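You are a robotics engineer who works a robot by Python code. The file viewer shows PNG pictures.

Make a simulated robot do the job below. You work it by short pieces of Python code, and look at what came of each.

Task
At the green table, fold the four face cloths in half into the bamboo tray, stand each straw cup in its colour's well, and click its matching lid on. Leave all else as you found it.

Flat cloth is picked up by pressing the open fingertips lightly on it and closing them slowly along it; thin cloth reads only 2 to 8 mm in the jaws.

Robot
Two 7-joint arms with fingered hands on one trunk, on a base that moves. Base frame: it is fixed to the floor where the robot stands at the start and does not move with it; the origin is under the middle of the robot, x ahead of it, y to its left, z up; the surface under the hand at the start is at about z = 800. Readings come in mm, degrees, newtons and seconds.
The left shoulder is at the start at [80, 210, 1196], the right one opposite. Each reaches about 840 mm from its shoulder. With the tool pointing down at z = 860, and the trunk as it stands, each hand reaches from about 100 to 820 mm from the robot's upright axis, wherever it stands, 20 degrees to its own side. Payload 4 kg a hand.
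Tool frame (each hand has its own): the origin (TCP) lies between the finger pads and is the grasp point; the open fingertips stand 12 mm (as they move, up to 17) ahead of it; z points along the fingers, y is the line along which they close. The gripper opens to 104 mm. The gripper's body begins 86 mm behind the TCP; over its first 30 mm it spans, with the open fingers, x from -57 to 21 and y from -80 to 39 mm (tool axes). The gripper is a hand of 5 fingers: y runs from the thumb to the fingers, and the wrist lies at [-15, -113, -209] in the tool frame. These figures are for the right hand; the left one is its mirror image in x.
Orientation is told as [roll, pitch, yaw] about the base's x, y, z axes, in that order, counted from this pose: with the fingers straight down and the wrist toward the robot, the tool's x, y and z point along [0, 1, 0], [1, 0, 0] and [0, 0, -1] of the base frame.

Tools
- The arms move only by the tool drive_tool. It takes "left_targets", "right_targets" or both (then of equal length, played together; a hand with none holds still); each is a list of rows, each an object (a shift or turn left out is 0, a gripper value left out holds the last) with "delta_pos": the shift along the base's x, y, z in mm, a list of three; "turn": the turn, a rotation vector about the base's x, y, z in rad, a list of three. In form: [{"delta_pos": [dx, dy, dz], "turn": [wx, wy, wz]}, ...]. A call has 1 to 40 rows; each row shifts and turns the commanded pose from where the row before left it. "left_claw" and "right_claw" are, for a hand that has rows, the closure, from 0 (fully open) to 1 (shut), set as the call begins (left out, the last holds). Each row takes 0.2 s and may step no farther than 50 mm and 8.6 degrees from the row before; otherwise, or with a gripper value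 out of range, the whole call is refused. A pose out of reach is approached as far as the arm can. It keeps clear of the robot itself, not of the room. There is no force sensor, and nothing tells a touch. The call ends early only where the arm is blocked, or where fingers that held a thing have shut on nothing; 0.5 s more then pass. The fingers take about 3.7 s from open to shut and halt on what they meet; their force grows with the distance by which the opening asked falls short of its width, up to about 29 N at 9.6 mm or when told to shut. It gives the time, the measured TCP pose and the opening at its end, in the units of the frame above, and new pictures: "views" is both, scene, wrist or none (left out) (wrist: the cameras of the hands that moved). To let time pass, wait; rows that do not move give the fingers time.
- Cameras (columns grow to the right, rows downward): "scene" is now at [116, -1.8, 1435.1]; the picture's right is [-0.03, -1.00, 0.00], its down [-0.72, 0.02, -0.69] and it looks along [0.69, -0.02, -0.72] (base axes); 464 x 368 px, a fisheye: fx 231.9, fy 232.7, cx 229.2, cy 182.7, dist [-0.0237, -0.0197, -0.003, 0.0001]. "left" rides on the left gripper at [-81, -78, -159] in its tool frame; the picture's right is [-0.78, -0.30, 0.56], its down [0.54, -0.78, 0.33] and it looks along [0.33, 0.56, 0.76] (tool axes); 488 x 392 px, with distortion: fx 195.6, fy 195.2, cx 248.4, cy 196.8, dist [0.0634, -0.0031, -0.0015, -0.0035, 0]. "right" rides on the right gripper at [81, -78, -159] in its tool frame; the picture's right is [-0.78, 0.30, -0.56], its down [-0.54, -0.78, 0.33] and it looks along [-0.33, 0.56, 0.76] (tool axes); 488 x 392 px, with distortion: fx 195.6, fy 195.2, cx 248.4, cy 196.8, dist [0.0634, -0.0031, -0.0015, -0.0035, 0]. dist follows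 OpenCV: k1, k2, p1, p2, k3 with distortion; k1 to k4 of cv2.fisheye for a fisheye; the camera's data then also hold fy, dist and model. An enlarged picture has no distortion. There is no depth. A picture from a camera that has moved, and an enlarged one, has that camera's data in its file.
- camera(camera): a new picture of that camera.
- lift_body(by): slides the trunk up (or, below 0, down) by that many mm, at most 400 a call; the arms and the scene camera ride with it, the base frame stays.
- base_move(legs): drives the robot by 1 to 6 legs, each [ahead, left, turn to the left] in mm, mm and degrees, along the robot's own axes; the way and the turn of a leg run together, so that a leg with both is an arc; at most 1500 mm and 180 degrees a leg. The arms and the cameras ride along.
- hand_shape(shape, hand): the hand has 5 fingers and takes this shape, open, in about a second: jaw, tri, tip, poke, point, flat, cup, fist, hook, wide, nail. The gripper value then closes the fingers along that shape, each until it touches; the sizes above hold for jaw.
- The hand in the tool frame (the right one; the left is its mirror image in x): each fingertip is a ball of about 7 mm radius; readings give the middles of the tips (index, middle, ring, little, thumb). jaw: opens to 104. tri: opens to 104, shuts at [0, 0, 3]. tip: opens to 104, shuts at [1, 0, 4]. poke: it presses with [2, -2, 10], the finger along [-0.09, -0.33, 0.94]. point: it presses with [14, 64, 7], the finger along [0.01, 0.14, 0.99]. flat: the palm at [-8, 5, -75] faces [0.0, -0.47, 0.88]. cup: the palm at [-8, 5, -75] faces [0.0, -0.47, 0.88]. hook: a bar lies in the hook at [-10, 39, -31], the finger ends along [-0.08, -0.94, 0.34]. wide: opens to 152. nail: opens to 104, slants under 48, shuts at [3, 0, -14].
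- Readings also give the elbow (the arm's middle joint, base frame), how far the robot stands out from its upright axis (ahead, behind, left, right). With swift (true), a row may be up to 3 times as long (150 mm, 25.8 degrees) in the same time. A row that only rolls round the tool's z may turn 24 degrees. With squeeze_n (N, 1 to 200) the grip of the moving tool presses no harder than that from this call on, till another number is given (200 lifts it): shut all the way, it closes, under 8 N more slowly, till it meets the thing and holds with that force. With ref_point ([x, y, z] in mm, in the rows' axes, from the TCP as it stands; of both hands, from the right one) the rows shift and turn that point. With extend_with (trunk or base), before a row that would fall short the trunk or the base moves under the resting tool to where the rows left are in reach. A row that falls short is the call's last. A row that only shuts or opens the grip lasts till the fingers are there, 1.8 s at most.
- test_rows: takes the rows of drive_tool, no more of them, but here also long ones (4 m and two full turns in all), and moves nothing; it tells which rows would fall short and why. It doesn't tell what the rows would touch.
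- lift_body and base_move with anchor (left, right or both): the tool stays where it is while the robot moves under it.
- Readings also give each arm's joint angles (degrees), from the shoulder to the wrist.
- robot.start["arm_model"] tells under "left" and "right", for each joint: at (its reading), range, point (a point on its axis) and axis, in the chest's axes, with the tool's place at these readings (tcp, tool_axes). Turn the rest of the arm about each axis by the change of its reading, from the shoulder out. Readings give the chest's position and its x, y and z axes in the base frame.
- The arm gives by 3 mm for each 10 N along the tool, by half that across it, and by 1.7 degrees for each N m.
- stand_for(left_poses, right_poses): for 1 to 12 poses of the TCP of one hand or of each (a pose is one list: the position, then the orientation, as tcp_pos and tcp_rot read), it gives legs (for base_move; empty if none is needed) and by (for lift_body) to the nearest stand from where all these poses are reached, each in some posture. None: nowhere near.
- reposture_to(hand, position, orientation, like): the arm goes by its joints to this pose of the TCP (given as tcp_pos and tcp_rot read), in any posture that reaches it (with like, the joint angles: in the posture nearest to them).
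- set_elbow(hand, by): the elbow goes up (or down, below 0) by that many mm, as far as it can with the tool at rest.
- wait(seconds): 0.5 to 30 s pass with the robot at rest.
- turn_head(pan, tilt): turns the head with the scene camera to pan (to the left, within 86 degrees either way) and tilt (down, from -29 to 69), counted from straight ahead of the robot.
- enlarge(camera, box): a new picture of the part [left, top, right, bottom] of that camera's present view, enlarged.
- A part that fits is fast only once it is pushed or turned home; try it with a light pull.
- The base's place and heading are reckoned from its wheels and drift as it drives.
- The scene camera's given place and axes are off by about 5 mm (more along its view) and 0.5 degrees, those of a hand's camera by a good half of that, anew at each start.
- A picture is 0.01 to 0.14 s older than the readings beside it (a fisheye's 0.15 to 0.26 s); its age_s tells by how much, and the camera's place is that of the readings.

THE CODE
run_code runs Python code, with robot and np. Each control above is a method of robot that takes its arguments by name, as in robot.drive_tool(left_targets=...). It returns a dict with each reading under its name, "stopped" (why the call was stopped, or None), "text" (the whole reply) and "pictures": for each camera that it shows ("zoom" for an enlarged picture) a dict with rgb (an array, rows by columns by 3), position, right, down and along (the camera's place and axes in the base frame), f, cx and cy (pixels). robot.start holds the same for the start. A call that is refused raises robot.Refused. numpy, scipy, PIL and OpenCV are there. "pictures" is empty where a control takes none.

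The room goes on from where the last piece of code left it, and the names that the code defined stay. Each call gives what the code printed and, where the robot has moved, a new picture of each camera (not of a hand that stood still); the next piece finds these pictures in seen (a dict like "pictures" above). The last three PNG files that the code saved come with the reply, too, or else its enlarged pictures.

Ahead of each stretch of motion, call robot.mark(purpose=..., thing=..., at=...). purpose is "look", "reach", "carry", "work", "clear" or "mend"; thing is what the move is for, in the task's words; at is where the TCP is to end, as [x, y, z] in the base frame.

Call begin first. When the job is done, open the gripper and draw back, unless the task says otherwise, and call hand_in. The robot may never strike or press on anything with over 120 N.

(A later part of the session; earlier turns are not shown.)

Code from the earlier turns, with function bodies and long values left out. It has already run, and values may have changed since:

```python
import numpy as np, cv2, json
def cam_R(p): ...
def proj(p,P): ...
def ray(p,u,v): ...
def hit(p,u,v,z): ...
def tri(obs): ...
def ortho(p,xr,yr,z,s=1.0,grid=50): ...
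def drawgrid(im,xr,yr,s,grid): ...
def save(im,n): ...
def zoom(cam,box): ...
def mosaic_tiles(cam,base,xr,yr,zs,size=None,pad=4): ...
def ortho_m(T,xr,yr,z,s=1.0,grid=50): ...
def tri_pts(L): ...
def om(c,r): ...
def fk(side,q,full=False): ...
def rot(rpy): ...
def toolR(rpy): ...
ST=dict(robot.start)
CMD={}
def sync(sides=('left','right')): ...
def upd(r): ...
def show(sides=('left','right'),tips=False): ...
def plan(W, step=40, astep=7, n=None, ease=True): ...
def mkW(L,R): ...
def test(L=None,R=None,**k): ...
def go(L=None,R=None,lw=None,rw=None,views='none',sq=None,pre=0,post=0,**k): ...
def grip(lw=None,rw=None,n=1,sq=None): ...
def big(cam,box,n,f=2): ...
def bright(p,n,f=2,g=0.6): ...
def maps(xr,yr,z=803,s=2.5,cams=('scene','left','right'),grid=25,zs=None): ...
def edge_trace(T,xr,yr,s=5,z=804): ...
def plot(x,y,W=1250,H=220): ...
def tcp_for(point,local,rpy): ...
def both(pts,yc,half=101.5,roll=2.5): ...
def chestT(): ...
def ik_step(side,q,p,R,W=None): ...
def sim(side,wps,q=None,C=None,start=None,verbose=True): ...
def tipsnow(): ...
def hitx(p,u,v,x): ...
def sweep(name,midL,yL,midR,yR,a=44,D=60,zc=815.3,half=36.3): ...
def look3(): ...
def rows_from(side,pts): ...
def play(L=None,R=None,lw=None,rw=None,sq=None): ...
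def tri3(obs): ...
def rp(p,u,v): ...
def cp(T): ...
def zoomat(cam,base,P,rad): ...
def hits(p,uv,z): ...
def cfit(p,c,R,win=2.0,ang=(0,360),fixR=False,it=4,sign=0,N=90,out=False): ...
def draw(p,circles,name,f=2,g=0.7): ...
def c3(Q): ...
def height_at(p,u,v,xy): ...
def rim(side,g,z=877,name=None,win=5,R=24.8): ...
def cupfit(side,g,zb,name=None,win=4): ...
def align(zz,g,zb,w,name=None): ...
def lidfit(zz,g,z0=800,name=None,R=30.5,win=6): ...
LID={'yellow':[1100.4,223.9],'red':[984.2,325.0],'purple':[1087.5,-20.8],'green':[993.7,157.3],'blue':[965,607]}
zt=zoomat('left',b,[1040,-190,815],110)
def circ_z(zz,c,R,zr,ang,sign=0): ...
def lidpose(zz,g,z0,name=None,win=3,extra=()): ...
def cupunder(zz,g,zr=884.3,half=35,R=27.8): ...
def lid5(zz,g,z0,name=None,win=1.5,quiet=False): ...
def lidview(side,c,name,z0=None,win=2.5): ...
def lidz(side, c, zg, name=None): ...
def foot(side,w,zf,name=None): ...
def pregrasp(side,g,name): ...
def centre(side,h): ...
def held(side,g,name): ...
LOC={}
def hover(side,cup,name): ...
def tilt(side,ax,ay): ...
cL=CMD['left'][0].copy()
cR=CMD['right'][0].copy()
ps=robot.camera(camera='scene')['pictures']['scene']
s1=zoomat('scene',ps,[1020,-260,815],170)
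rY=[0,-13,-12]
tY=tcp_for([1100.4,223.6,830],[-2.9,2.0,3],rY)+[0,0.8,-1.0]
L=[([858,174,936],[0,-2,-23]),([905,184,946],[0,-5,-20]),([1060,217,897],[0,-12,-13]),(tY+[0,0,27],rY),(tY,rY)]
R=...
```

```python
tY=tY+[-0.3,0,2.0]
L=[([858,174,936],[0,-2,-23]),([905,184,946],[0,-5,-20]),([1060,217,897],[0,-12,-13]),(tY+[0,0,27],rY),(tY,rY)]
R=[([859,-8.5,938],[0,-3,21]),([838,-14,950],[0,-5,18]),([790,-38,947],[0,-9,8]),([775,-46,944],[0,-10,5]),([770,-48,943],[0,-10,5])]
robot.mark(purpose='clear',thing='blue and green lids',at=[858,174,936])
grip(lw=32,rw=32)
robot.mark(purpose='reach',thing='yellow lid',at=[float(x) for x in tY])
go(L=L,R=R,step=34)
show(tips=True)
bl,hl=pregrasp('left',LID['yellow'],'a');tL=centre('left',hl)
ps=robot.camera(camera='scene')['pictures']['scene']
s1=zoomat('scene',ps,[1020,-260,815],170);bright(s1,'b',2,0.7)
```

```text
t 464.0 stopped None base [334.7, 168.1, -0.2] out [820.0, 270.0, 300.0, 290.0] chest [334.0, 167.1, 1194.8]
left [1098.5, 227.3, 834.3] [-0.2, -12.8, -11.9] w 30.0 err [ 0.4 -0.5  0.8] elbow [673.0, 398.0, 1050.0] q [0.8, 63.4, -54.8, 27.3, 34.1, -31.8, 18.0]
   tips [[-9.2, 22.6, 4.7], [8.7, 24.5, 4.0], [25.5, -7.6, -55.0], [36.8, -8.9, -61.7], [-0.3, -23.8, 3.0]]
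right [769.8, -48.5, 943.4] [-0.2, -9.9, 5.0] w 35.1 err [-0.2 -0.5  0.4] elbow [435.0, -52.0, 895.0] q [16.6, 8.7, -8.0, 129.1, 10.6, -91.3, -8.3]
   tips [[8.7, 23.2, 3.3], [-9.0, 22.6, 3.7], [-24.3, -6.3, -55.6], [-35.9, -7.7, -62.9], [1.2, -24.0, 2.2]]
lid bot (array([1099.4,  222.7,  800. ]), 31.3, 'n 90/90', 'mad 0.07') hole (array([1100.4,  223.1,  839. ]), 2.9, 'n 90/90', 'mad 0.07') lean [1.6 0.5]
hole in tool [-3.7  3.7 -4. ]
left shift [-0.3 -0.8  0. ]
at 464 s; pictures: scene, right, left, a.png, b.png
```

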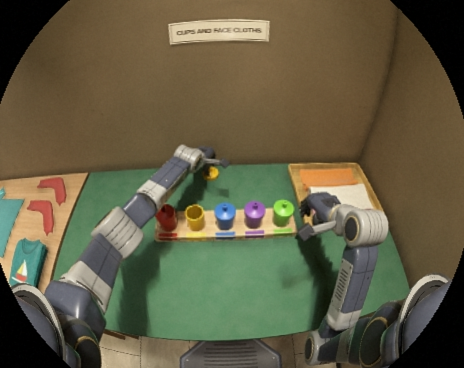

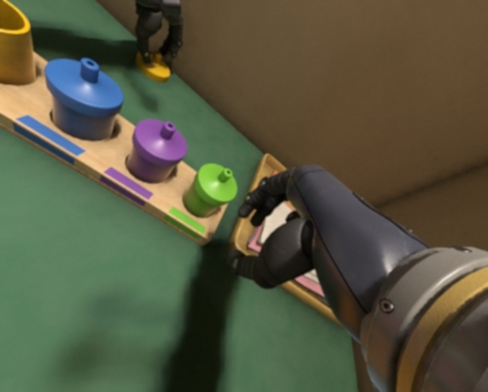

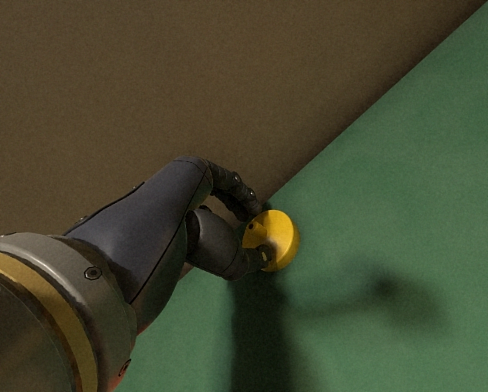

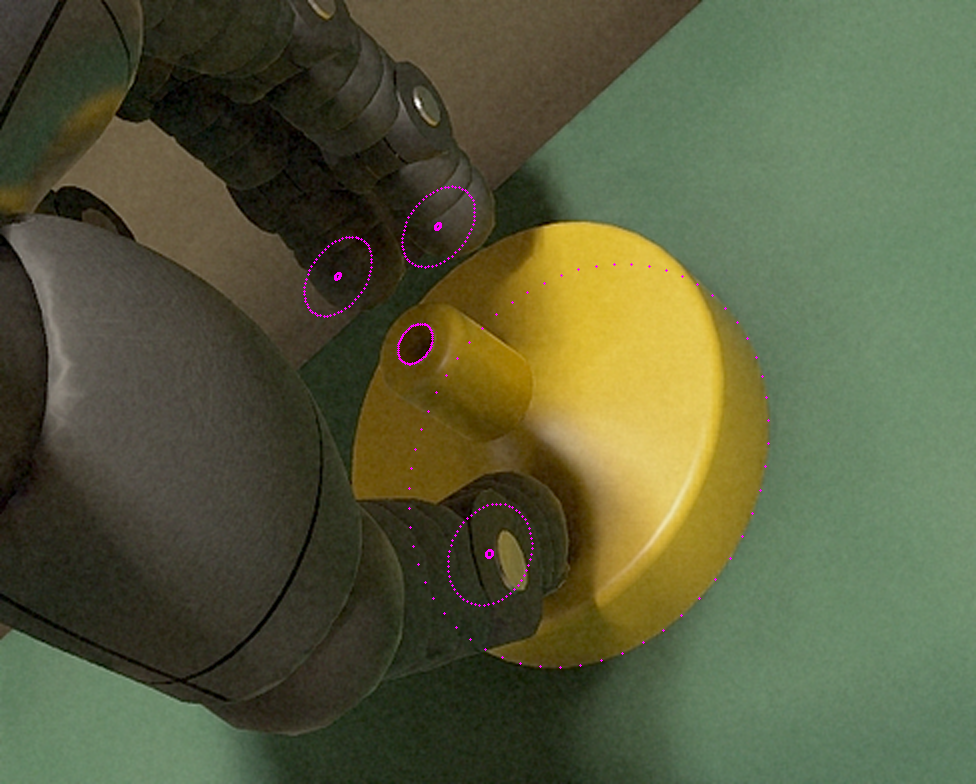

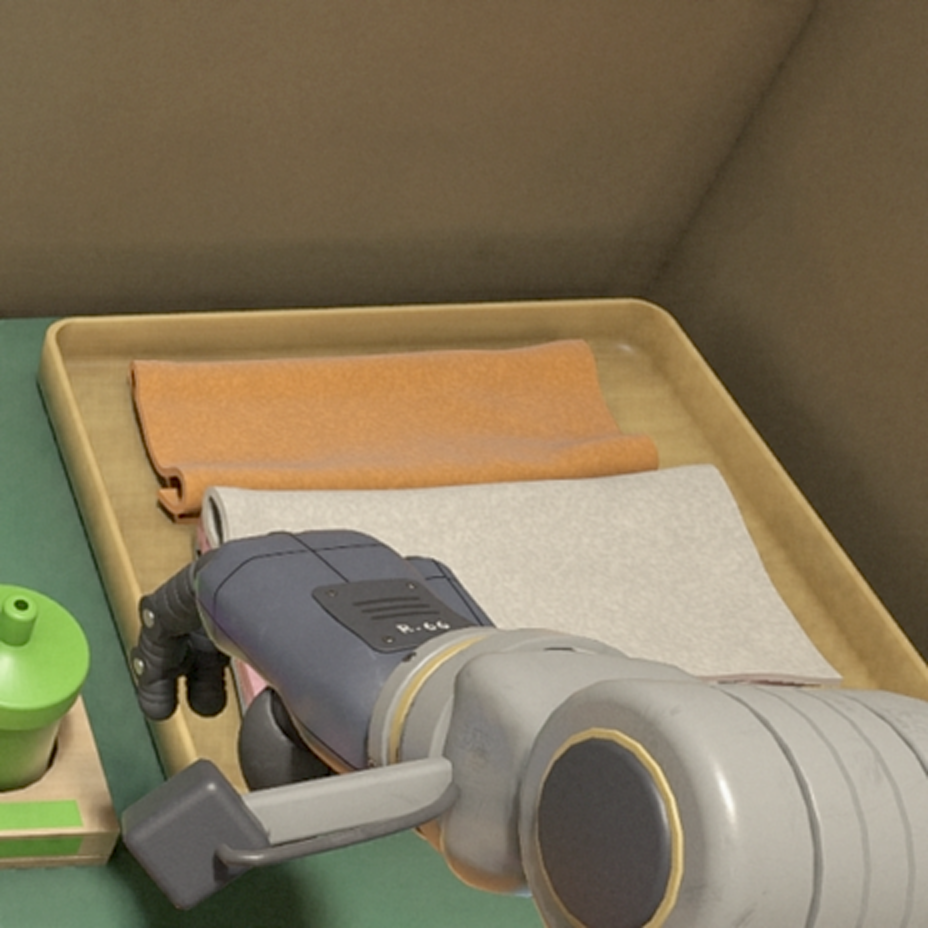

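```python
go(L=[(tL,None)],n=1,lw=0,sq=12)
grip(lw=0)
show(('left',),tips=True)
bl,hl=held('left',bl[:2],'a')
```

```text
t 466.4 stopped None base [334.7, 168.1, -0.2] out [810.0, 270.0, 310.0, 290.0] chest [334.0, 167.1, 1194.5]
left [1098.1, 226.3, 834.1] [-0.1, -12.8, -11.9] w 3.3 err [ 0.3 -0.7  0.6] elbow [674.0, 400.0, 1053.0] q [1.0, 63.8, -57.2, 27.4, 35.3, -31.6, 19.1]
   tips [[-8.6, 6.6, 3.8], [8.8, 10.4, 4.2], [25.3, -6.3, -65.3], [37.2, -5.4, -69.8], [0.2, -10.7, 2.6]]
lid bot (array([1101.3,  223.3,  800. ]), 31.3, 'n 90/90', 'mad 0.07') hole (array([1102.2,  224.2,  839. ]), 2.9, 'n 89/90', 'mad 0.10') lean [1.2 1.3]
bottom in tool [-2.2 -3.9 34.1] hole [-1.2  5.4 -3.8]
at 466 s; pictures: scene, left, a.png
```

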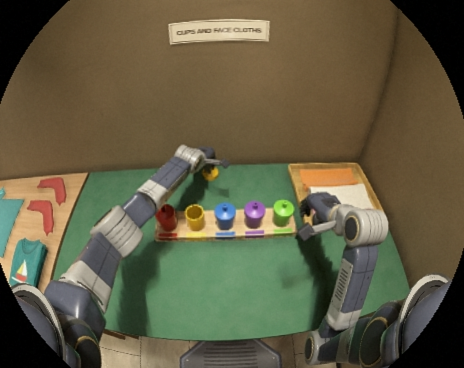

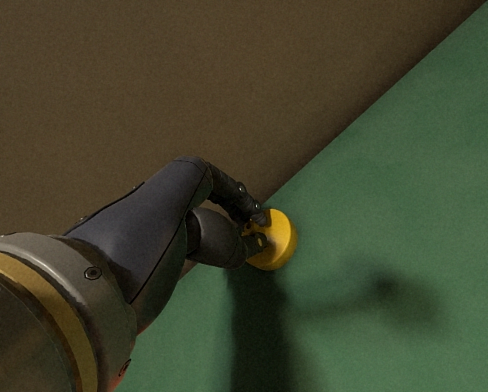

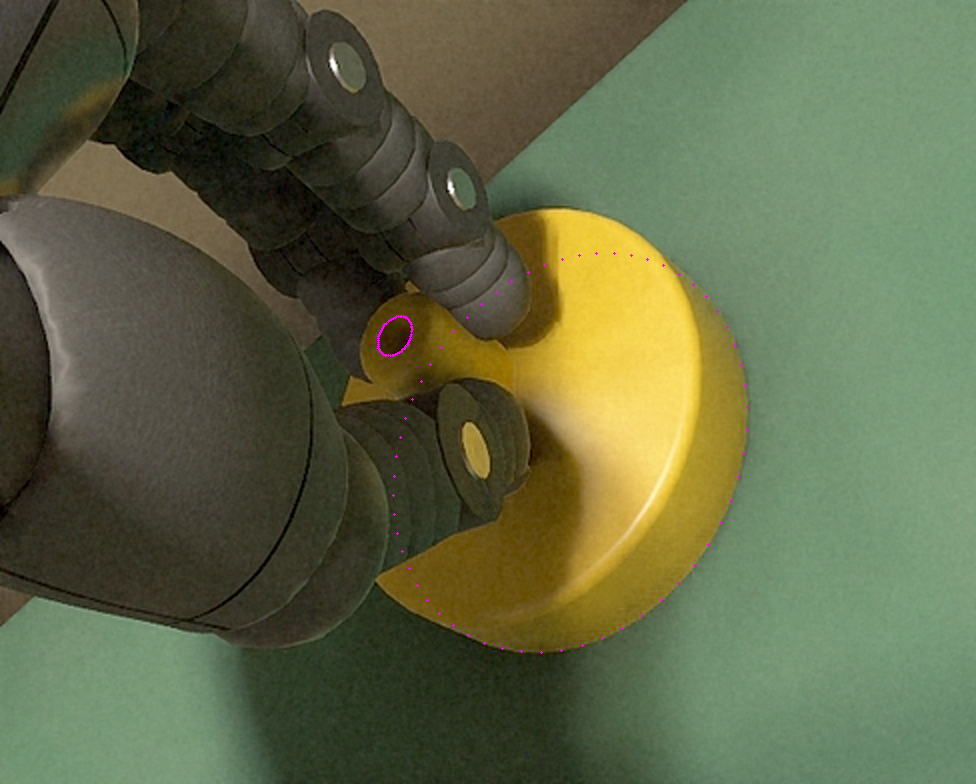

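```python
rL=[0,-13,-12]
tL=tcp_for([856.6,259.8,898.5],LOC['left'],rL)+[0,0.7,-1.1]
L=[([1092,228,864],None),([1020,241,920],None),([900,259,945],None),(tL,rL)]
print(tL,test(L,None)['text'][:60])
robot.mark(purpose='carry',thing='yellow lid',at=[float(x) for x in tL])
go(L=L,step=32)
show(('left',),tips=True)
bl,hl,zl_=hover('left',[856.6,259.8],'a')
pr=robot.camera(camera='right')['pictures']['right']
z3=zoomat('right',pr,[856,260,880],48);bright(z3,'b',2,0.6)
```

```text
every row is in reach
[853.2 263.5 931.5] every row is in reach
left fingertips at the last pose, as n
t 469.3 stopped None base [334.7, 168.1, -0.2] out [570.0, 270.0, 420.0, 290.0] chest [332.9, 167.5, 1195.2]
left [853.2, 263.5, 933.0] [-0.2, -12.9, -11.9] w 3.3 err [-0.   0.   1.5] elbow [540.0, 517.0, 963.0] q [41.1, 40.4, -71.8, 110.5, 15.3, -75.5, 33.8]
   tips [[-9.7, 7.0, 3.8], [8.5, 9.8, 3.2], [25.8, -4.1, -65.4], [37.0, -6.1, -70.7], [-1.2, -10.7, 2.7]]
lid bot (array([856.6, 260. , 898.9]), 31.3, 'n 82/90', 'mad 0.07') hole (array([857.4, 261.3, 937.9]), 2.9, 'n 90/90', 'mad 0.10') lean [1.2 2. ]
cup [857.6 259.9] du -0.95 dv 0.28 sides [0.7, 0.15] peaks [(-3.25, 2.4), (-2.35, 13.5), (-0.95, 1.7), (-0.05, -2.5)] u [-0.9 -0.4]
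at 469 s; pictures: scene, left, a.png, b.png
```

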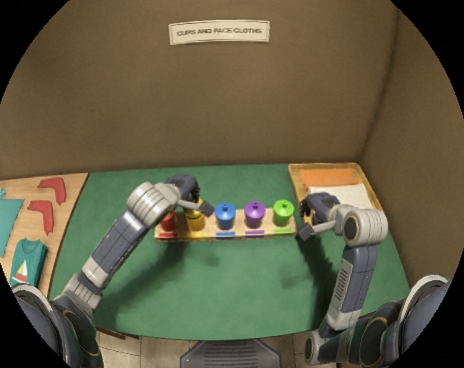

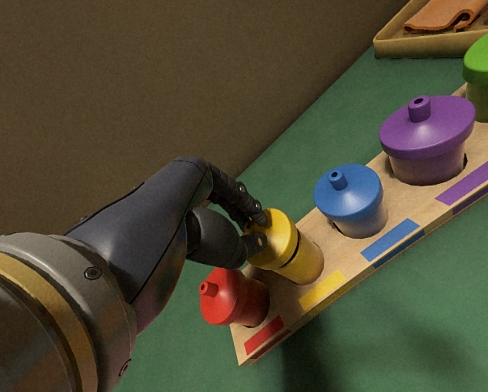

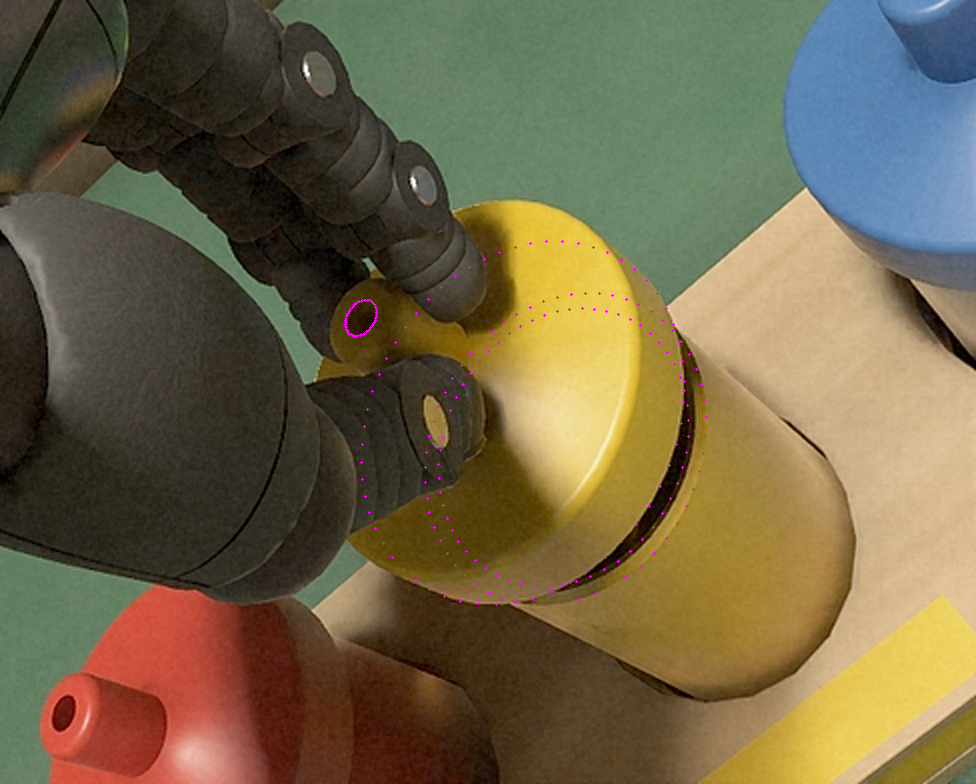

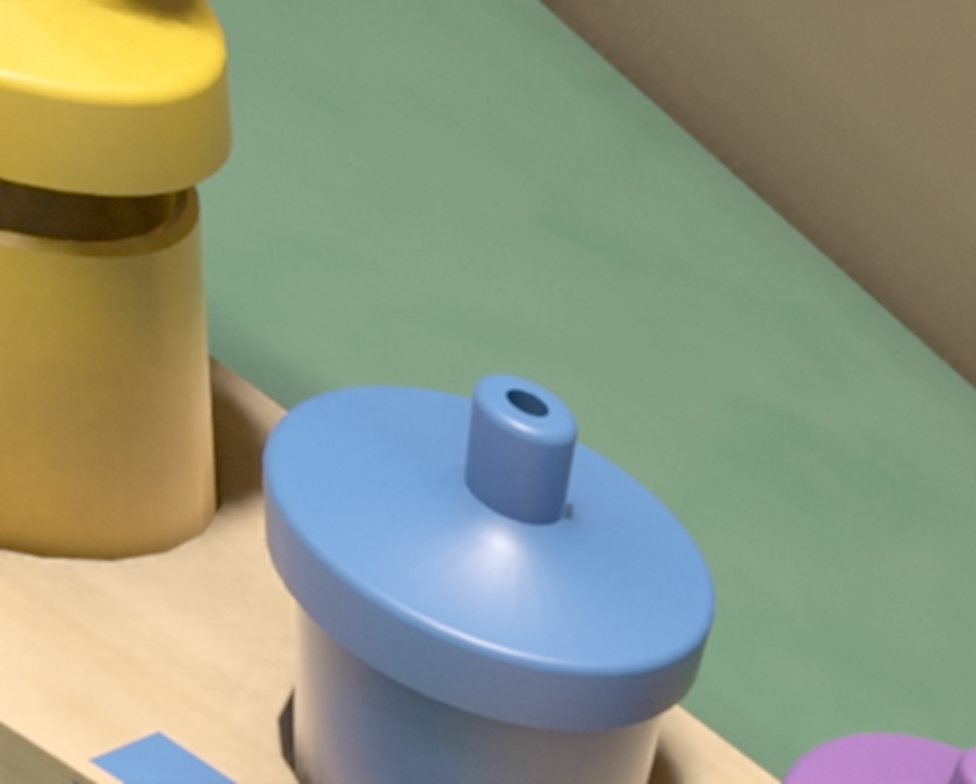

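```python
rL=tilt('left',1.5,0.3);pL=CMD['left'][0]+[0.1,-1.2,0]
robot.mark(purpose='carry',thing='yellow lid onto its cup',at=[float(x) for x in pL+[0,0,-22]])
go(L=[(pL+[0,0,-9],rL),(pL+[0,0,-22.3],rL)],step=7)
show(('left',),tips=True)
o=lidz('left',[856.4,259.6],877,'a')
assert o[0]<878.6 and ST['left_tcp_pos'][2]-CMD['left'][0][2]<3
robot.mark(purpose='work',thing='press the yellow lid home',at=[float(x) for x in CMD['left'][0]+[0,0,-21]])
go(L=[(CMD['left'][0]+[0,0,-21],None)],step=3.5,ease=False)
show(('left',),tips=True)
o=lidz('left',[856.4,259.6],875.5,'b')
```

```text
t 470.4 stopped None base [334.7, 168.1, -0.2] out [570.0, 270.0, 420.0, 290.0] chest [333.2, 167.5, 1195.2]
left [854.1, 262.0, 910.3] [1.6, -12.4, -12.3] w 3.9 err [ 0.8 -0.3  1.1] elbow [532.0, 512.0, 955.0] q [41.6, 37.9, -74.4, 108.5, 11.6, -73.3, 33.4]
   tips [[-9.7, 7.0, 3.8], [8.5, 9.8, 3.2], [25.8, -4.1, -65.4], [37.0, -6.1, -70.7], [-1.1, -10.2, 2.9]]
lid bot (array([857.2, 258.9, 877. ]), 31.3, 'n 74/90', 'mad 0.07') hole (array([858.5, 259.5, 916. ]), 2.9, 'n 88/90', 'mad 0.07') lean [1.9 0.9]
left lid bottom z 877.5, by hole 878.7 tcp z 910.3 cmd z 909.2
t 471.8 stopped None base [334.6, 168.1, -0.2] out [570.0, 270.0, 410.0, 290.0] chest [328.5, 167.1, 1195.6]
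left [851.6, 261.8, 905.1] [1.6, -13.7, -12.3] w 6.9 err [-1.7 -0.5 16.9] elbow [522.0, 509.0, 949.0] q [43.1, 35.8, -75.7, 108.2, 9.5, -70.7, 32.7]
   tips [[-8.9, 8.2, 3.2], [8.4, 11.0, 3.7], [25.8, -4.1, -65.4], [37.0, -6.1, -70.7], [-1.1, -7.7, 2.2]]
lid bot (array([856.5, 258.9, 875.5]), 31.3, 'n 72/90', 'mad 0.08') hole (array([857.9, 259.4, 914.5]), 2.9, 'n 73/90', 'mad 0.11') lean [2.  0.8]
left lid bottom z 875.3, by hole 876.6 tcp z 905.1 cmd z 888.2
at 472 s; pictures: scene, left, a.png, b.png
```

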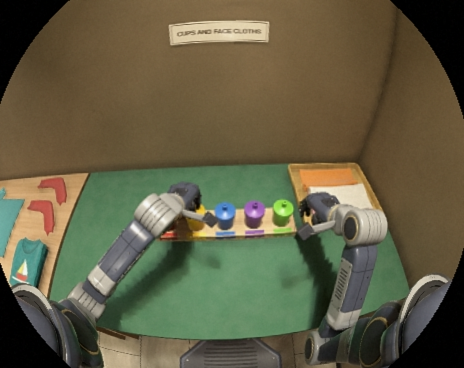

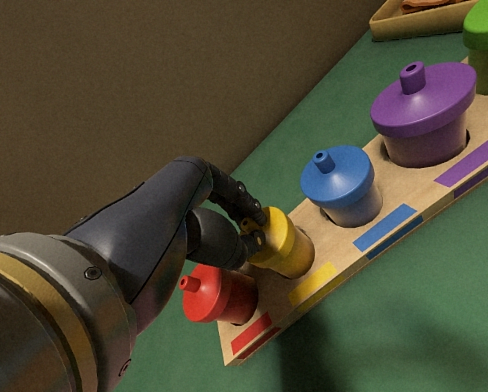

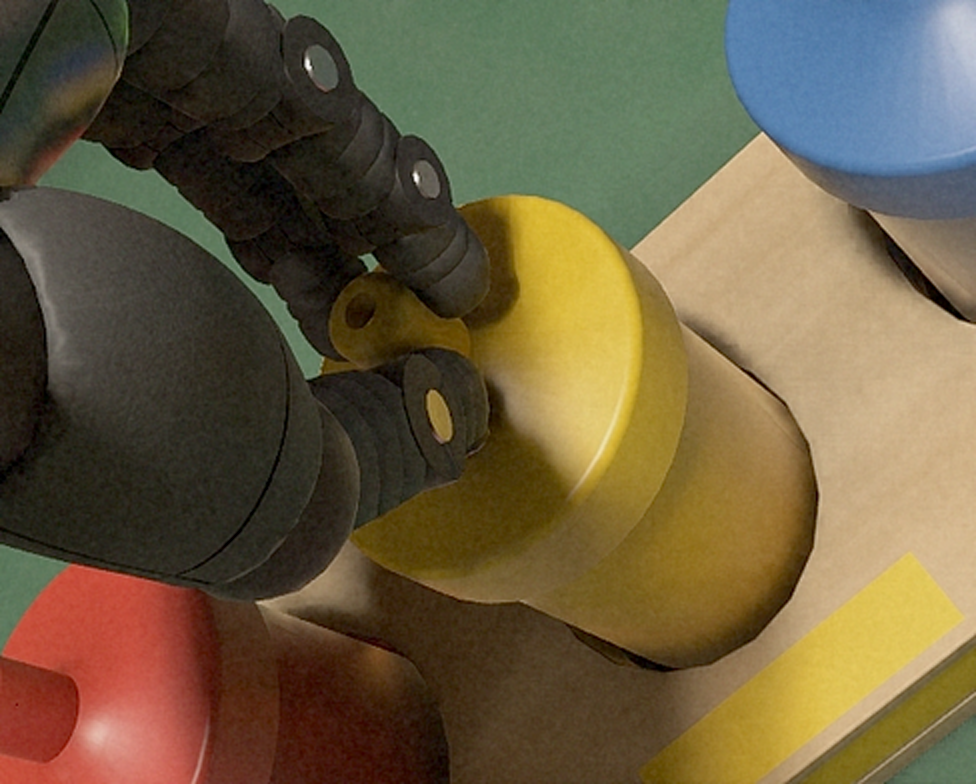

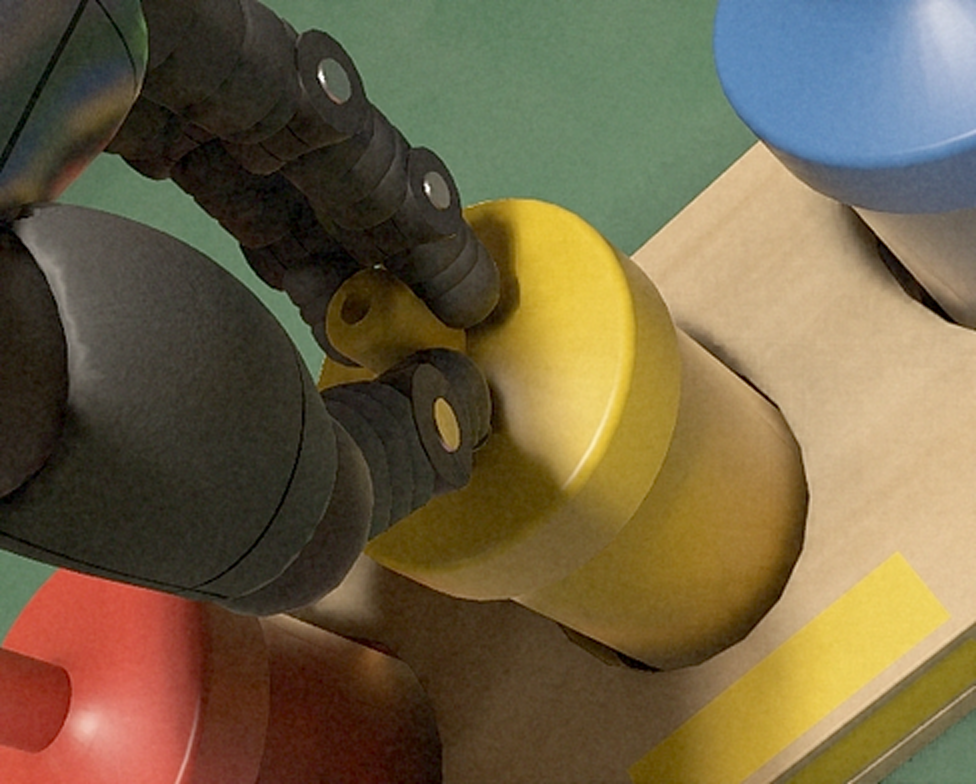

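```python
robot.mark(purpose='work',thing='light pull on the yellow lid',at=[853,262,918])
go(L=[([CMD['left'][0][0]-0.6,CMD['left'][0][1],917.7],None)],step=9)
show(('left',),tips=True)
o=lidz('left',[856.5,258.9],888.5,'a')
pr=robot.camera(camera='right')['pictures']['right']
z3=zoomat('right',pr,[856,260,880],48);bright(z3,'b',2,0.6)
```

```text
t 473.1 stopped None base [334.8, 168.1, -0.2] out [570.0, 270.0, 420.0, 290.0] chest [333.1, 167.4, 1195.4]
left [852.6, 261.8, 918.7] [1.6, -12.4, -12.3] w 6.0 err [-0.1 -0.5  1. ] elbow [537.0, 513.0, 959.0] q [41.0, 39.0, -73.6, 109.4, 12.5, -74.8, 33.7]
   tips [[-8.9, 8.2, 3.2], [8.4, 11.0, 3.7], [25.8, -4.1, -65.4], [37.0, -6.1, -70.7], [-1.1, -8.4, 2.0]]
lid bot (array([856.4, 258.3, 888.5]), 31.3, 'n 72/90', 'mad 0.11') hole (array([857.2, 259.1, 927.5]), 2.9, 'n 90/90', 'mad 0.14') lean [1.1 1.2]
left lid bottom z 888.1, by hole 889.1 tcp z 918.7 cmd z 917.7
at 473 s; pictures: scene, left, a.png, b.png
```

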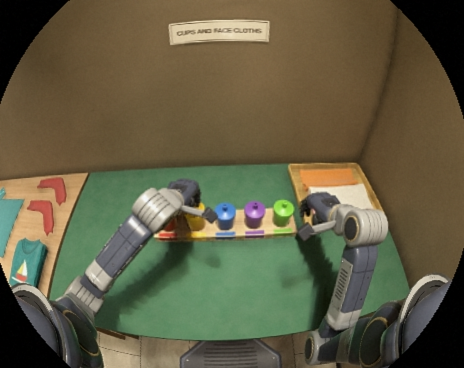

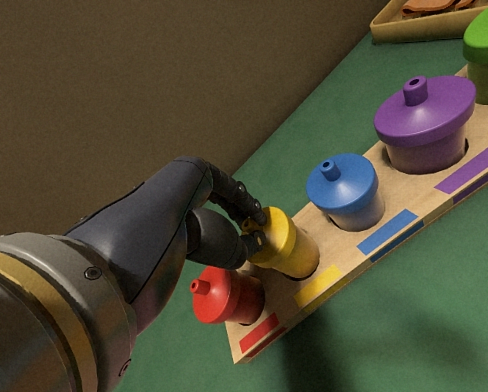

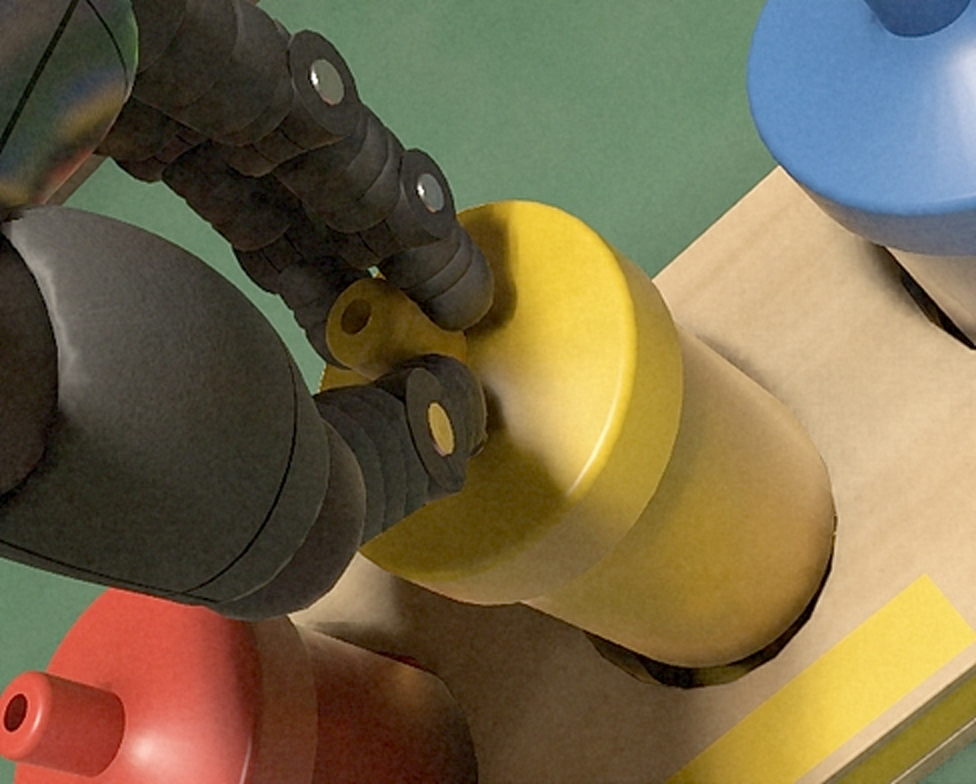

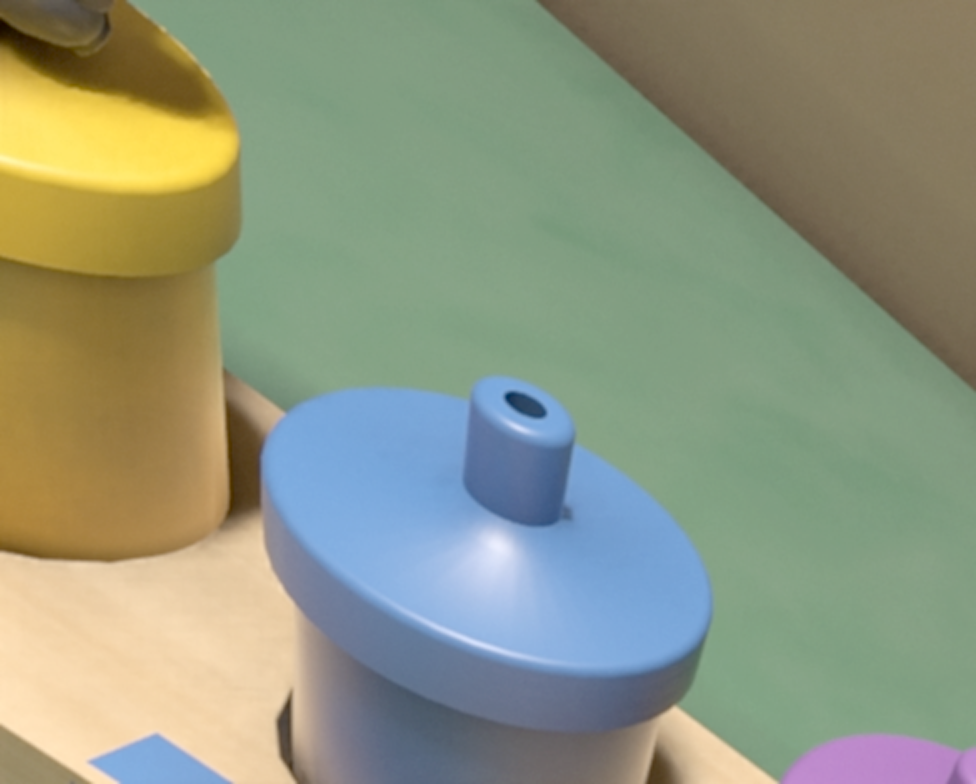

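```python
robot.mark(purpose='work',thing='set the yellow cup back after the pull',at=[852,263,904])
c=CMD['left'][0].copy()
go(L=[([c[0]-1.0,c[1]+1.4,914],None),([c[0]-0.6,c[1]+1.1,904],None)],step=6)
show(('left',))
o=lidz('left',[856.0,259.8],875.5,'a')
pl=robot.camera(camera='left')['pictures']['left'];pr=robot.camera(camera='right')['pictures']['right']
z3=zoomat('left',pl,[1060,-160,815],70);bright(z3,'b',2,0.6)
z4=zoomat('right',pr,[1000,-170,815],130);bright(z4,'c',2,0.6)
```

```text
t 474.0 stopped None base [334.7, 168.1, -0.2] out [570.0, 270.0, 420.0, 290.0] chest [332.4, 167.2, 1195.5]
left [851.9, 263.0, 907.2] [1.6, -12.5, -12.3] w 6.0 err [-0.2 -0.4  3.2] elbow [527.0, 511.0, 953.0] q [42.5, 37.0, -75.1, 108.7, 11.0, -72.6, 32.9]
lid bot (array([857. , 259.6, 875.5]), 31.3, 'n 71/90', 'mad 0.14') hole (array([858.4, 260.8, 914.5]), 2.9, 'n 85/90', 'mad 0.11') lean [2.1 1.8]
left lid bottom z 876.5, by hole 877.8 tcp z 907.2 cmd z 904.0
at 474 s; pictures: scene, left, a.png, b.png, c.png
```

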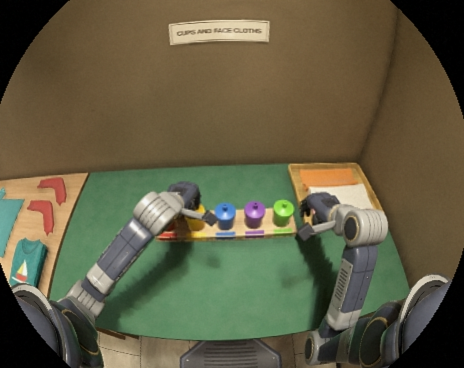

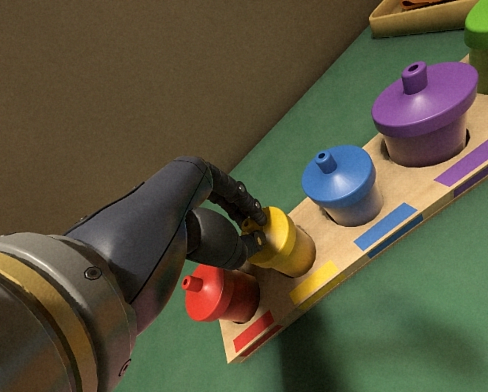

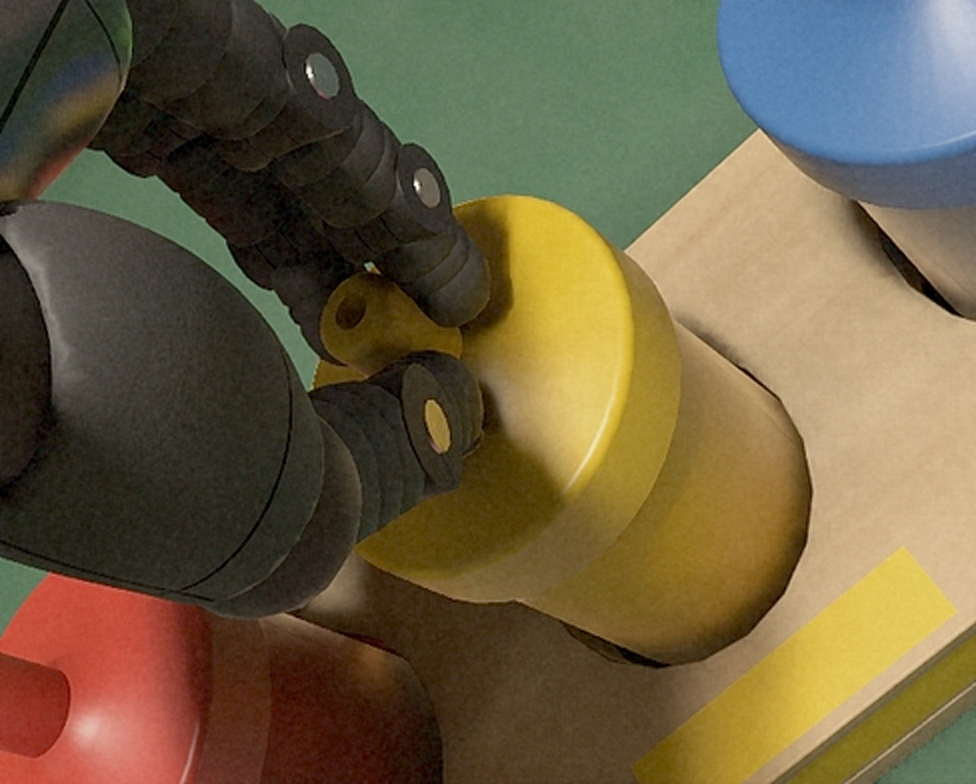

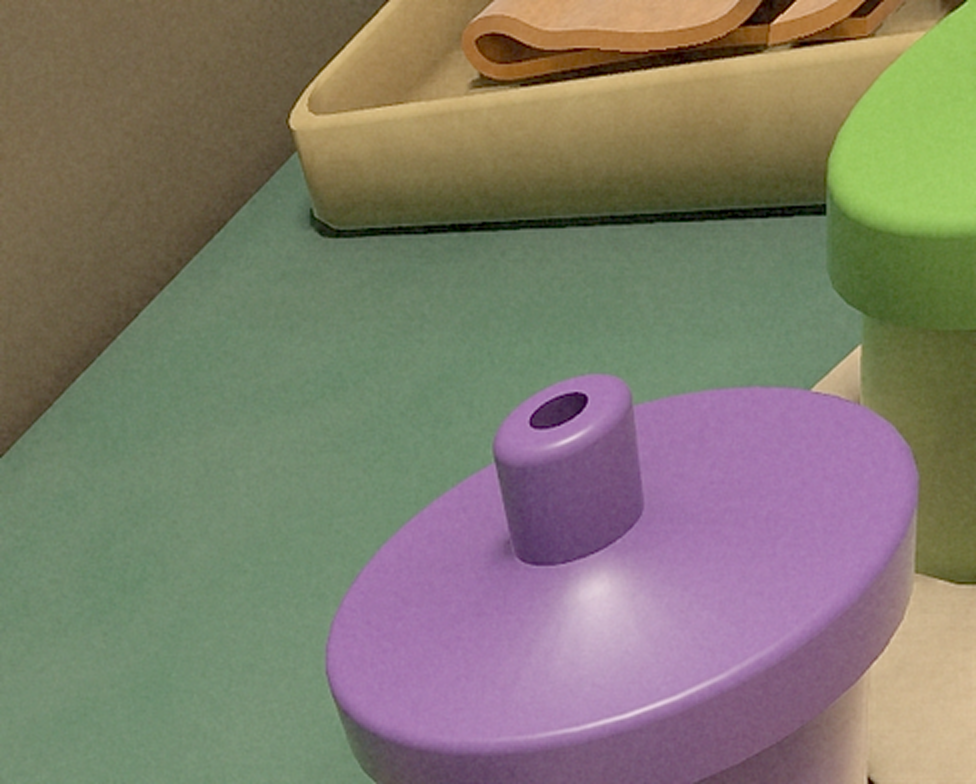

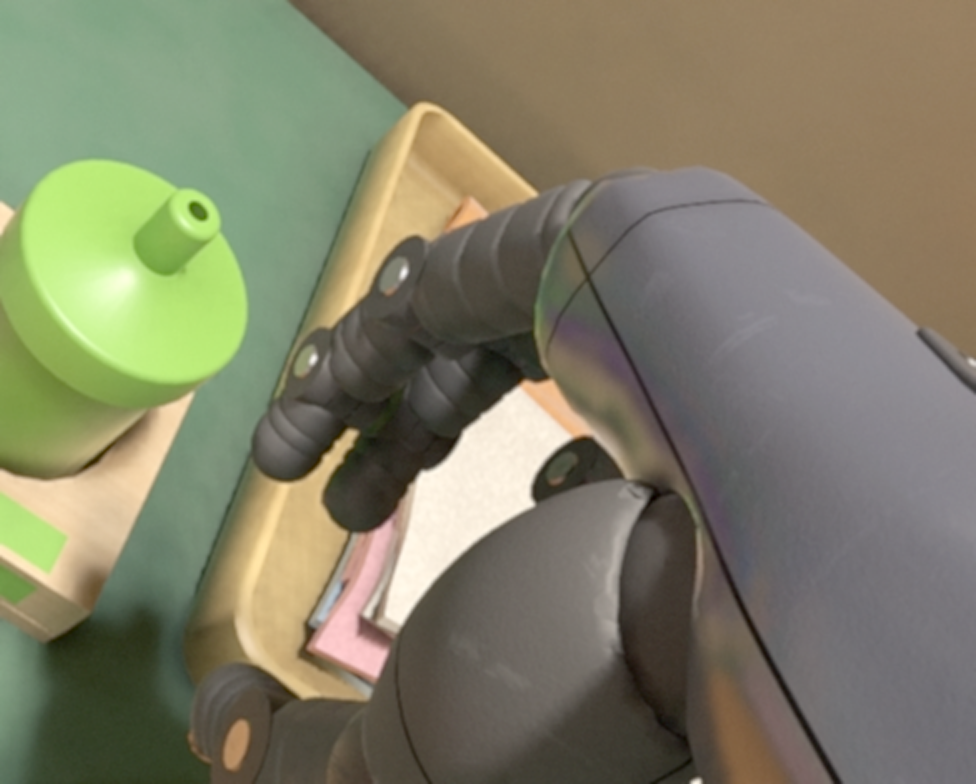

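```python
robot.mark(purpose='clear',thing='yellow lid',at=[775,370,948])
grip(lw=34)
c=CMD['left'][0].copy()
go(L=[([c[0],c[1],940],[1,-12,-12]),([830,283,955],[0,-11,-10]),([775,370,948],[0,-10,-5])],lw=60,step=32)
show()
ps,pl,pr=look3()
s1=zoomat('scene',ps,[855,165,860],230);bright(s1,'a',2,0.7)
s2=zoomat('scene',ps,[1040,-170,815],70);bright(s2,'b',2,0.7)
s3=zoomat('scene',ps,[1040,-350,815],70);bright(s3,'c',2,0.7)
```

```text
t 477.7 stopped None base [334.7, 168.1, -0.2] out [510.0, 270.0, 430.0, 290.0] chest [332.7, 167.8, 1194.6]
left [775.3, 370.2, 949.5] [-0.1, -10.1, -4.9] w 60.0 err [0.3 0.2 1.5] elbow [444.0, 531.0, 938.0] q [70.4, 32.2, -76.8, 128.4, 21.4, -85.0, 21.5]
right [770.0, -47.7, 943.5] [-0.2, -9.9, 5.1] w 35.1 err [0.  0.3 0.5] elbow [437.0, -53.0, 895.0] q [16.5, 9.0, -8.0, 128.8, 10.6, -91.4, -8.3]
at 478 s; pictures: scene, left, a.png, b.png, c.png
```

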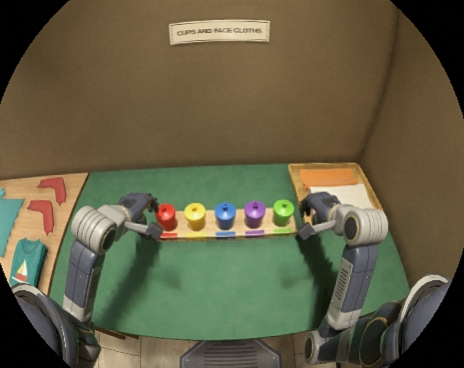

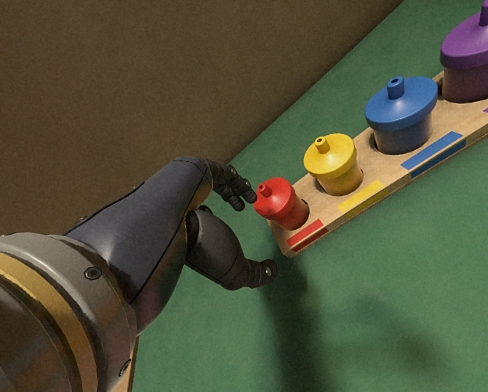

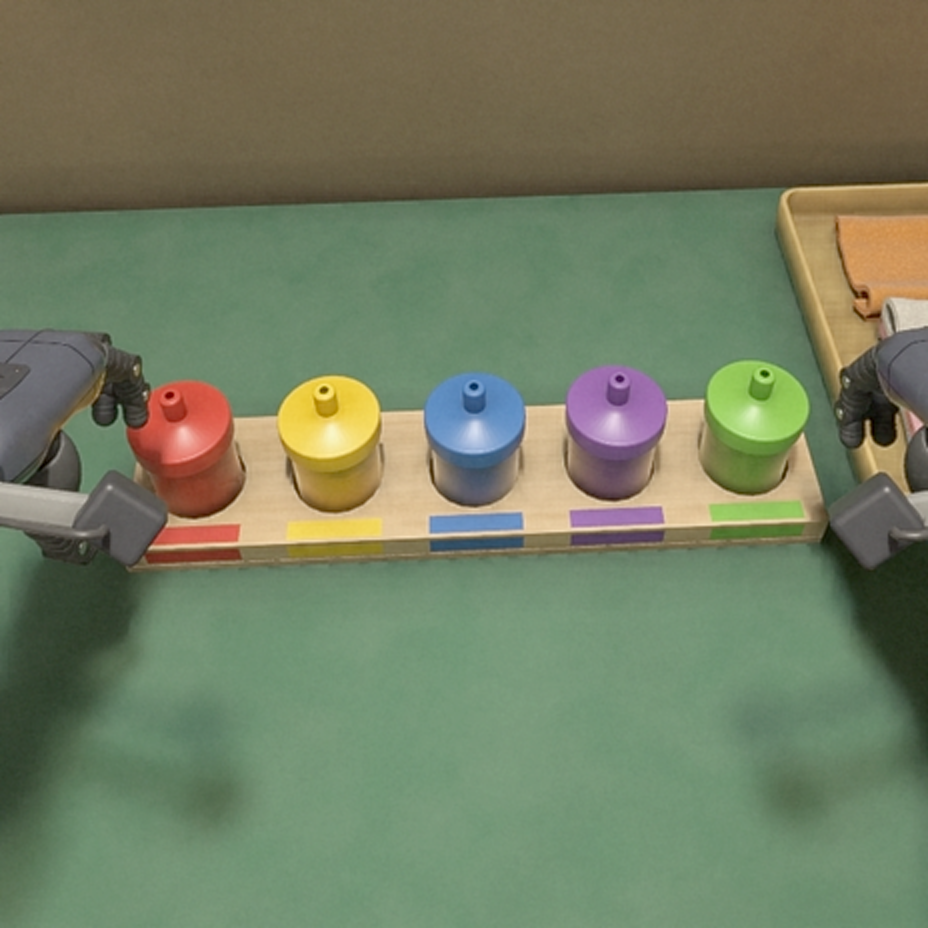

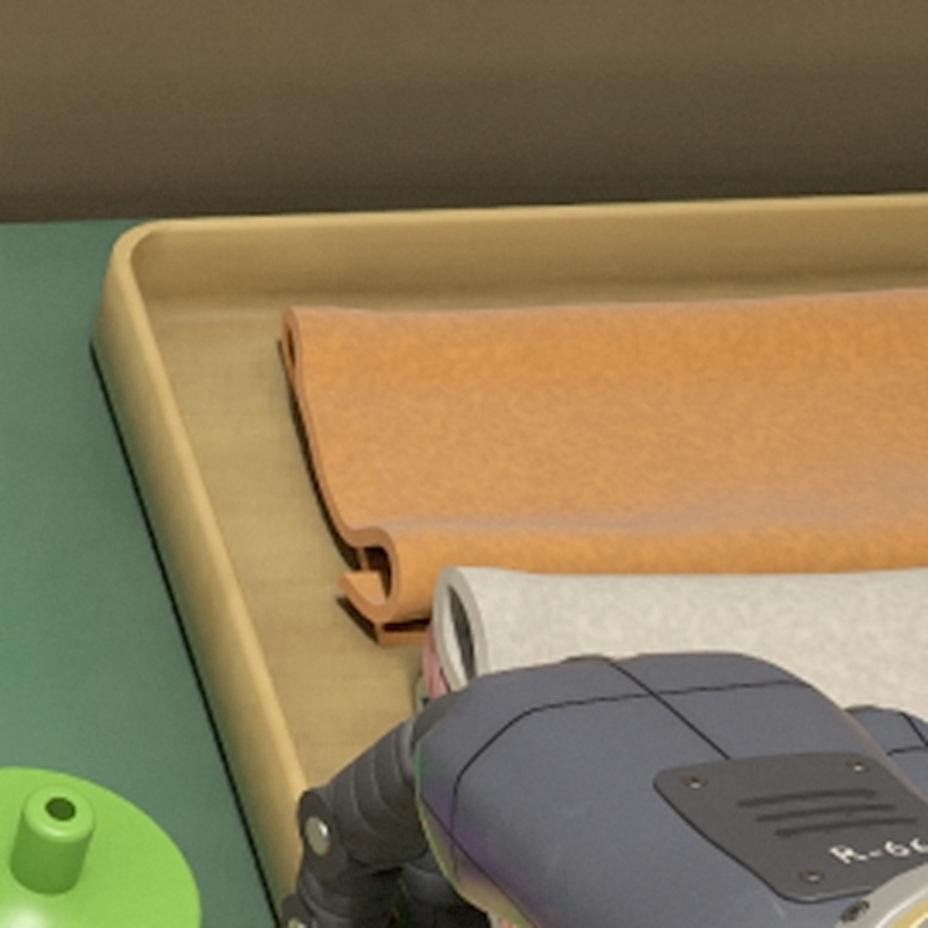

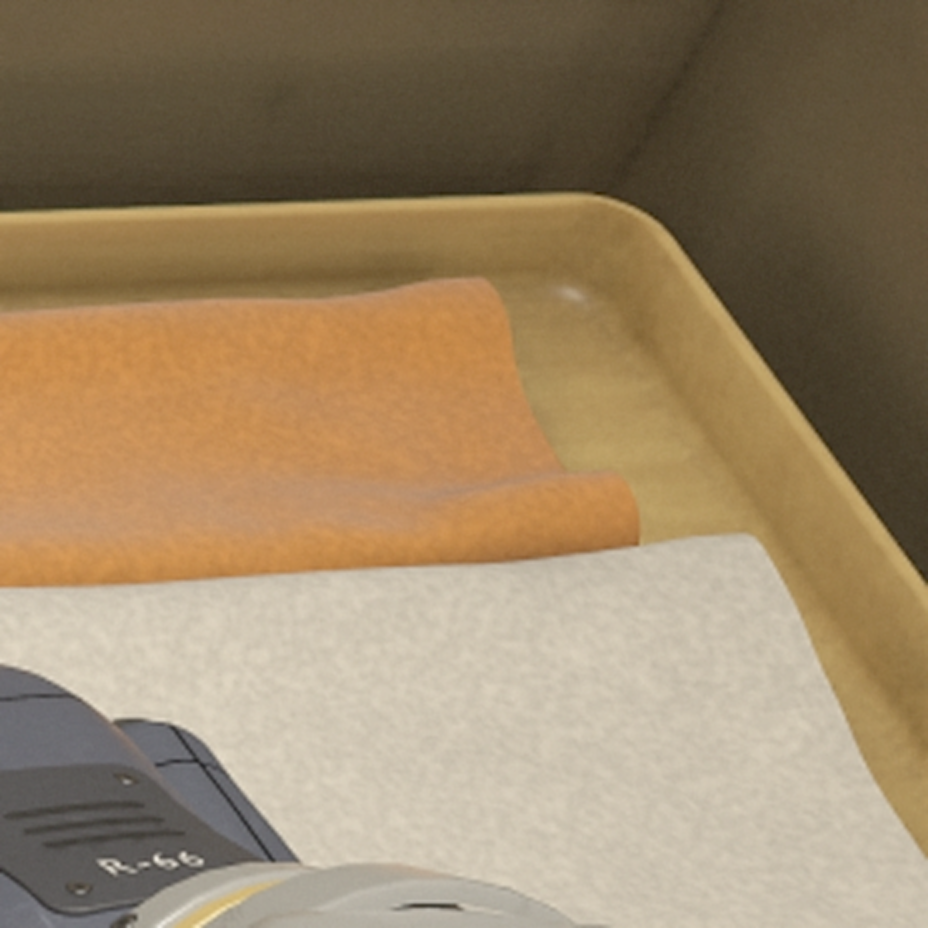

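```python
def tri2(pairs):
    A=np.zeros((3,3));b=np.zeros(3)
    for p,(u,v),bias in pairs:
        d=ray(p,(u+.5)/2-.5,(v+.5)/2-.5);d=d/np.linalg.norm(d);M=np.eye(3)-np.outer(d,d);A+=M;b+=M@(p['position']+bias)
    return np.linalg.solve(A,b)
sb=np.array([3.3,6.4,0]);z0=np.zeros(3)
for n,a,b in(('fold top',(291,311),(507,89)),('arch top',(372,533),(597,116)),('tuck corner',(343,582),(589,146)),('bottom corner',(381,640),(621,160)),('arch foot',(345,530),(580,137))):
    print(n,tri2([(s2,a,sb),(zt,b,z0)]).round(1))
for n,(u,v),z in(('fold right',(487,281),822),('arch right',(622,478),828),('arch foot right',(565,468),812),('white far right',(750,535),845),('tray far right',(600,196),830),('tray floor far',(400,278),805)):
    print(n,(hit(s3,(u+.5)/2-.5,(v+.5)/2-.5,z)+sb).round(1))
print('tray floor far left',hit(s2,(300+.5)/2-.5,(297+.5)/2-.5,805)+sb,'rim',hit(s2,(300+.5)/2-.5,(222+.5)/2-.5,830)+sb)
print('white fold',tri2([(s2,(455,570),sb),(zt,(641,79),z0)]).round(1))
im=cv2.resize(zt['rgb'][20:100,235:345],None,fx=9,fy=9,interpolation=cv2.INTER_CUBIC);save((255*(im/255.)**0.7).astype(np.uint8),'a.png')
```

```text
fold top [1097.8 -135.   820.6]
arch top [1005.3 -128.   833.4]
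tuck corner [ 992.7 -115.7  832.6]
bottom corner [ 996.8 -132.2  806.8]
arch foot [1028.4 -131.7  811.4]
fold right [1106.  -379.5  822. ]
arch right [1027.8 -376.   828. ]
arch foot right [1047.  -377.7  812. ]
white far right [ 992.1 -382.1  845. ]
tray far right [1129.5 -416.8  830. ]
tray floor far [1126.1 -371.8  805. ]
tray floor far left [1120.6 -144.2  805. ] rim [1122.6 -138.9  830. ]
white fold [ 971.7 -130.8  857.5]
at 478 s; pictures: a.png
```

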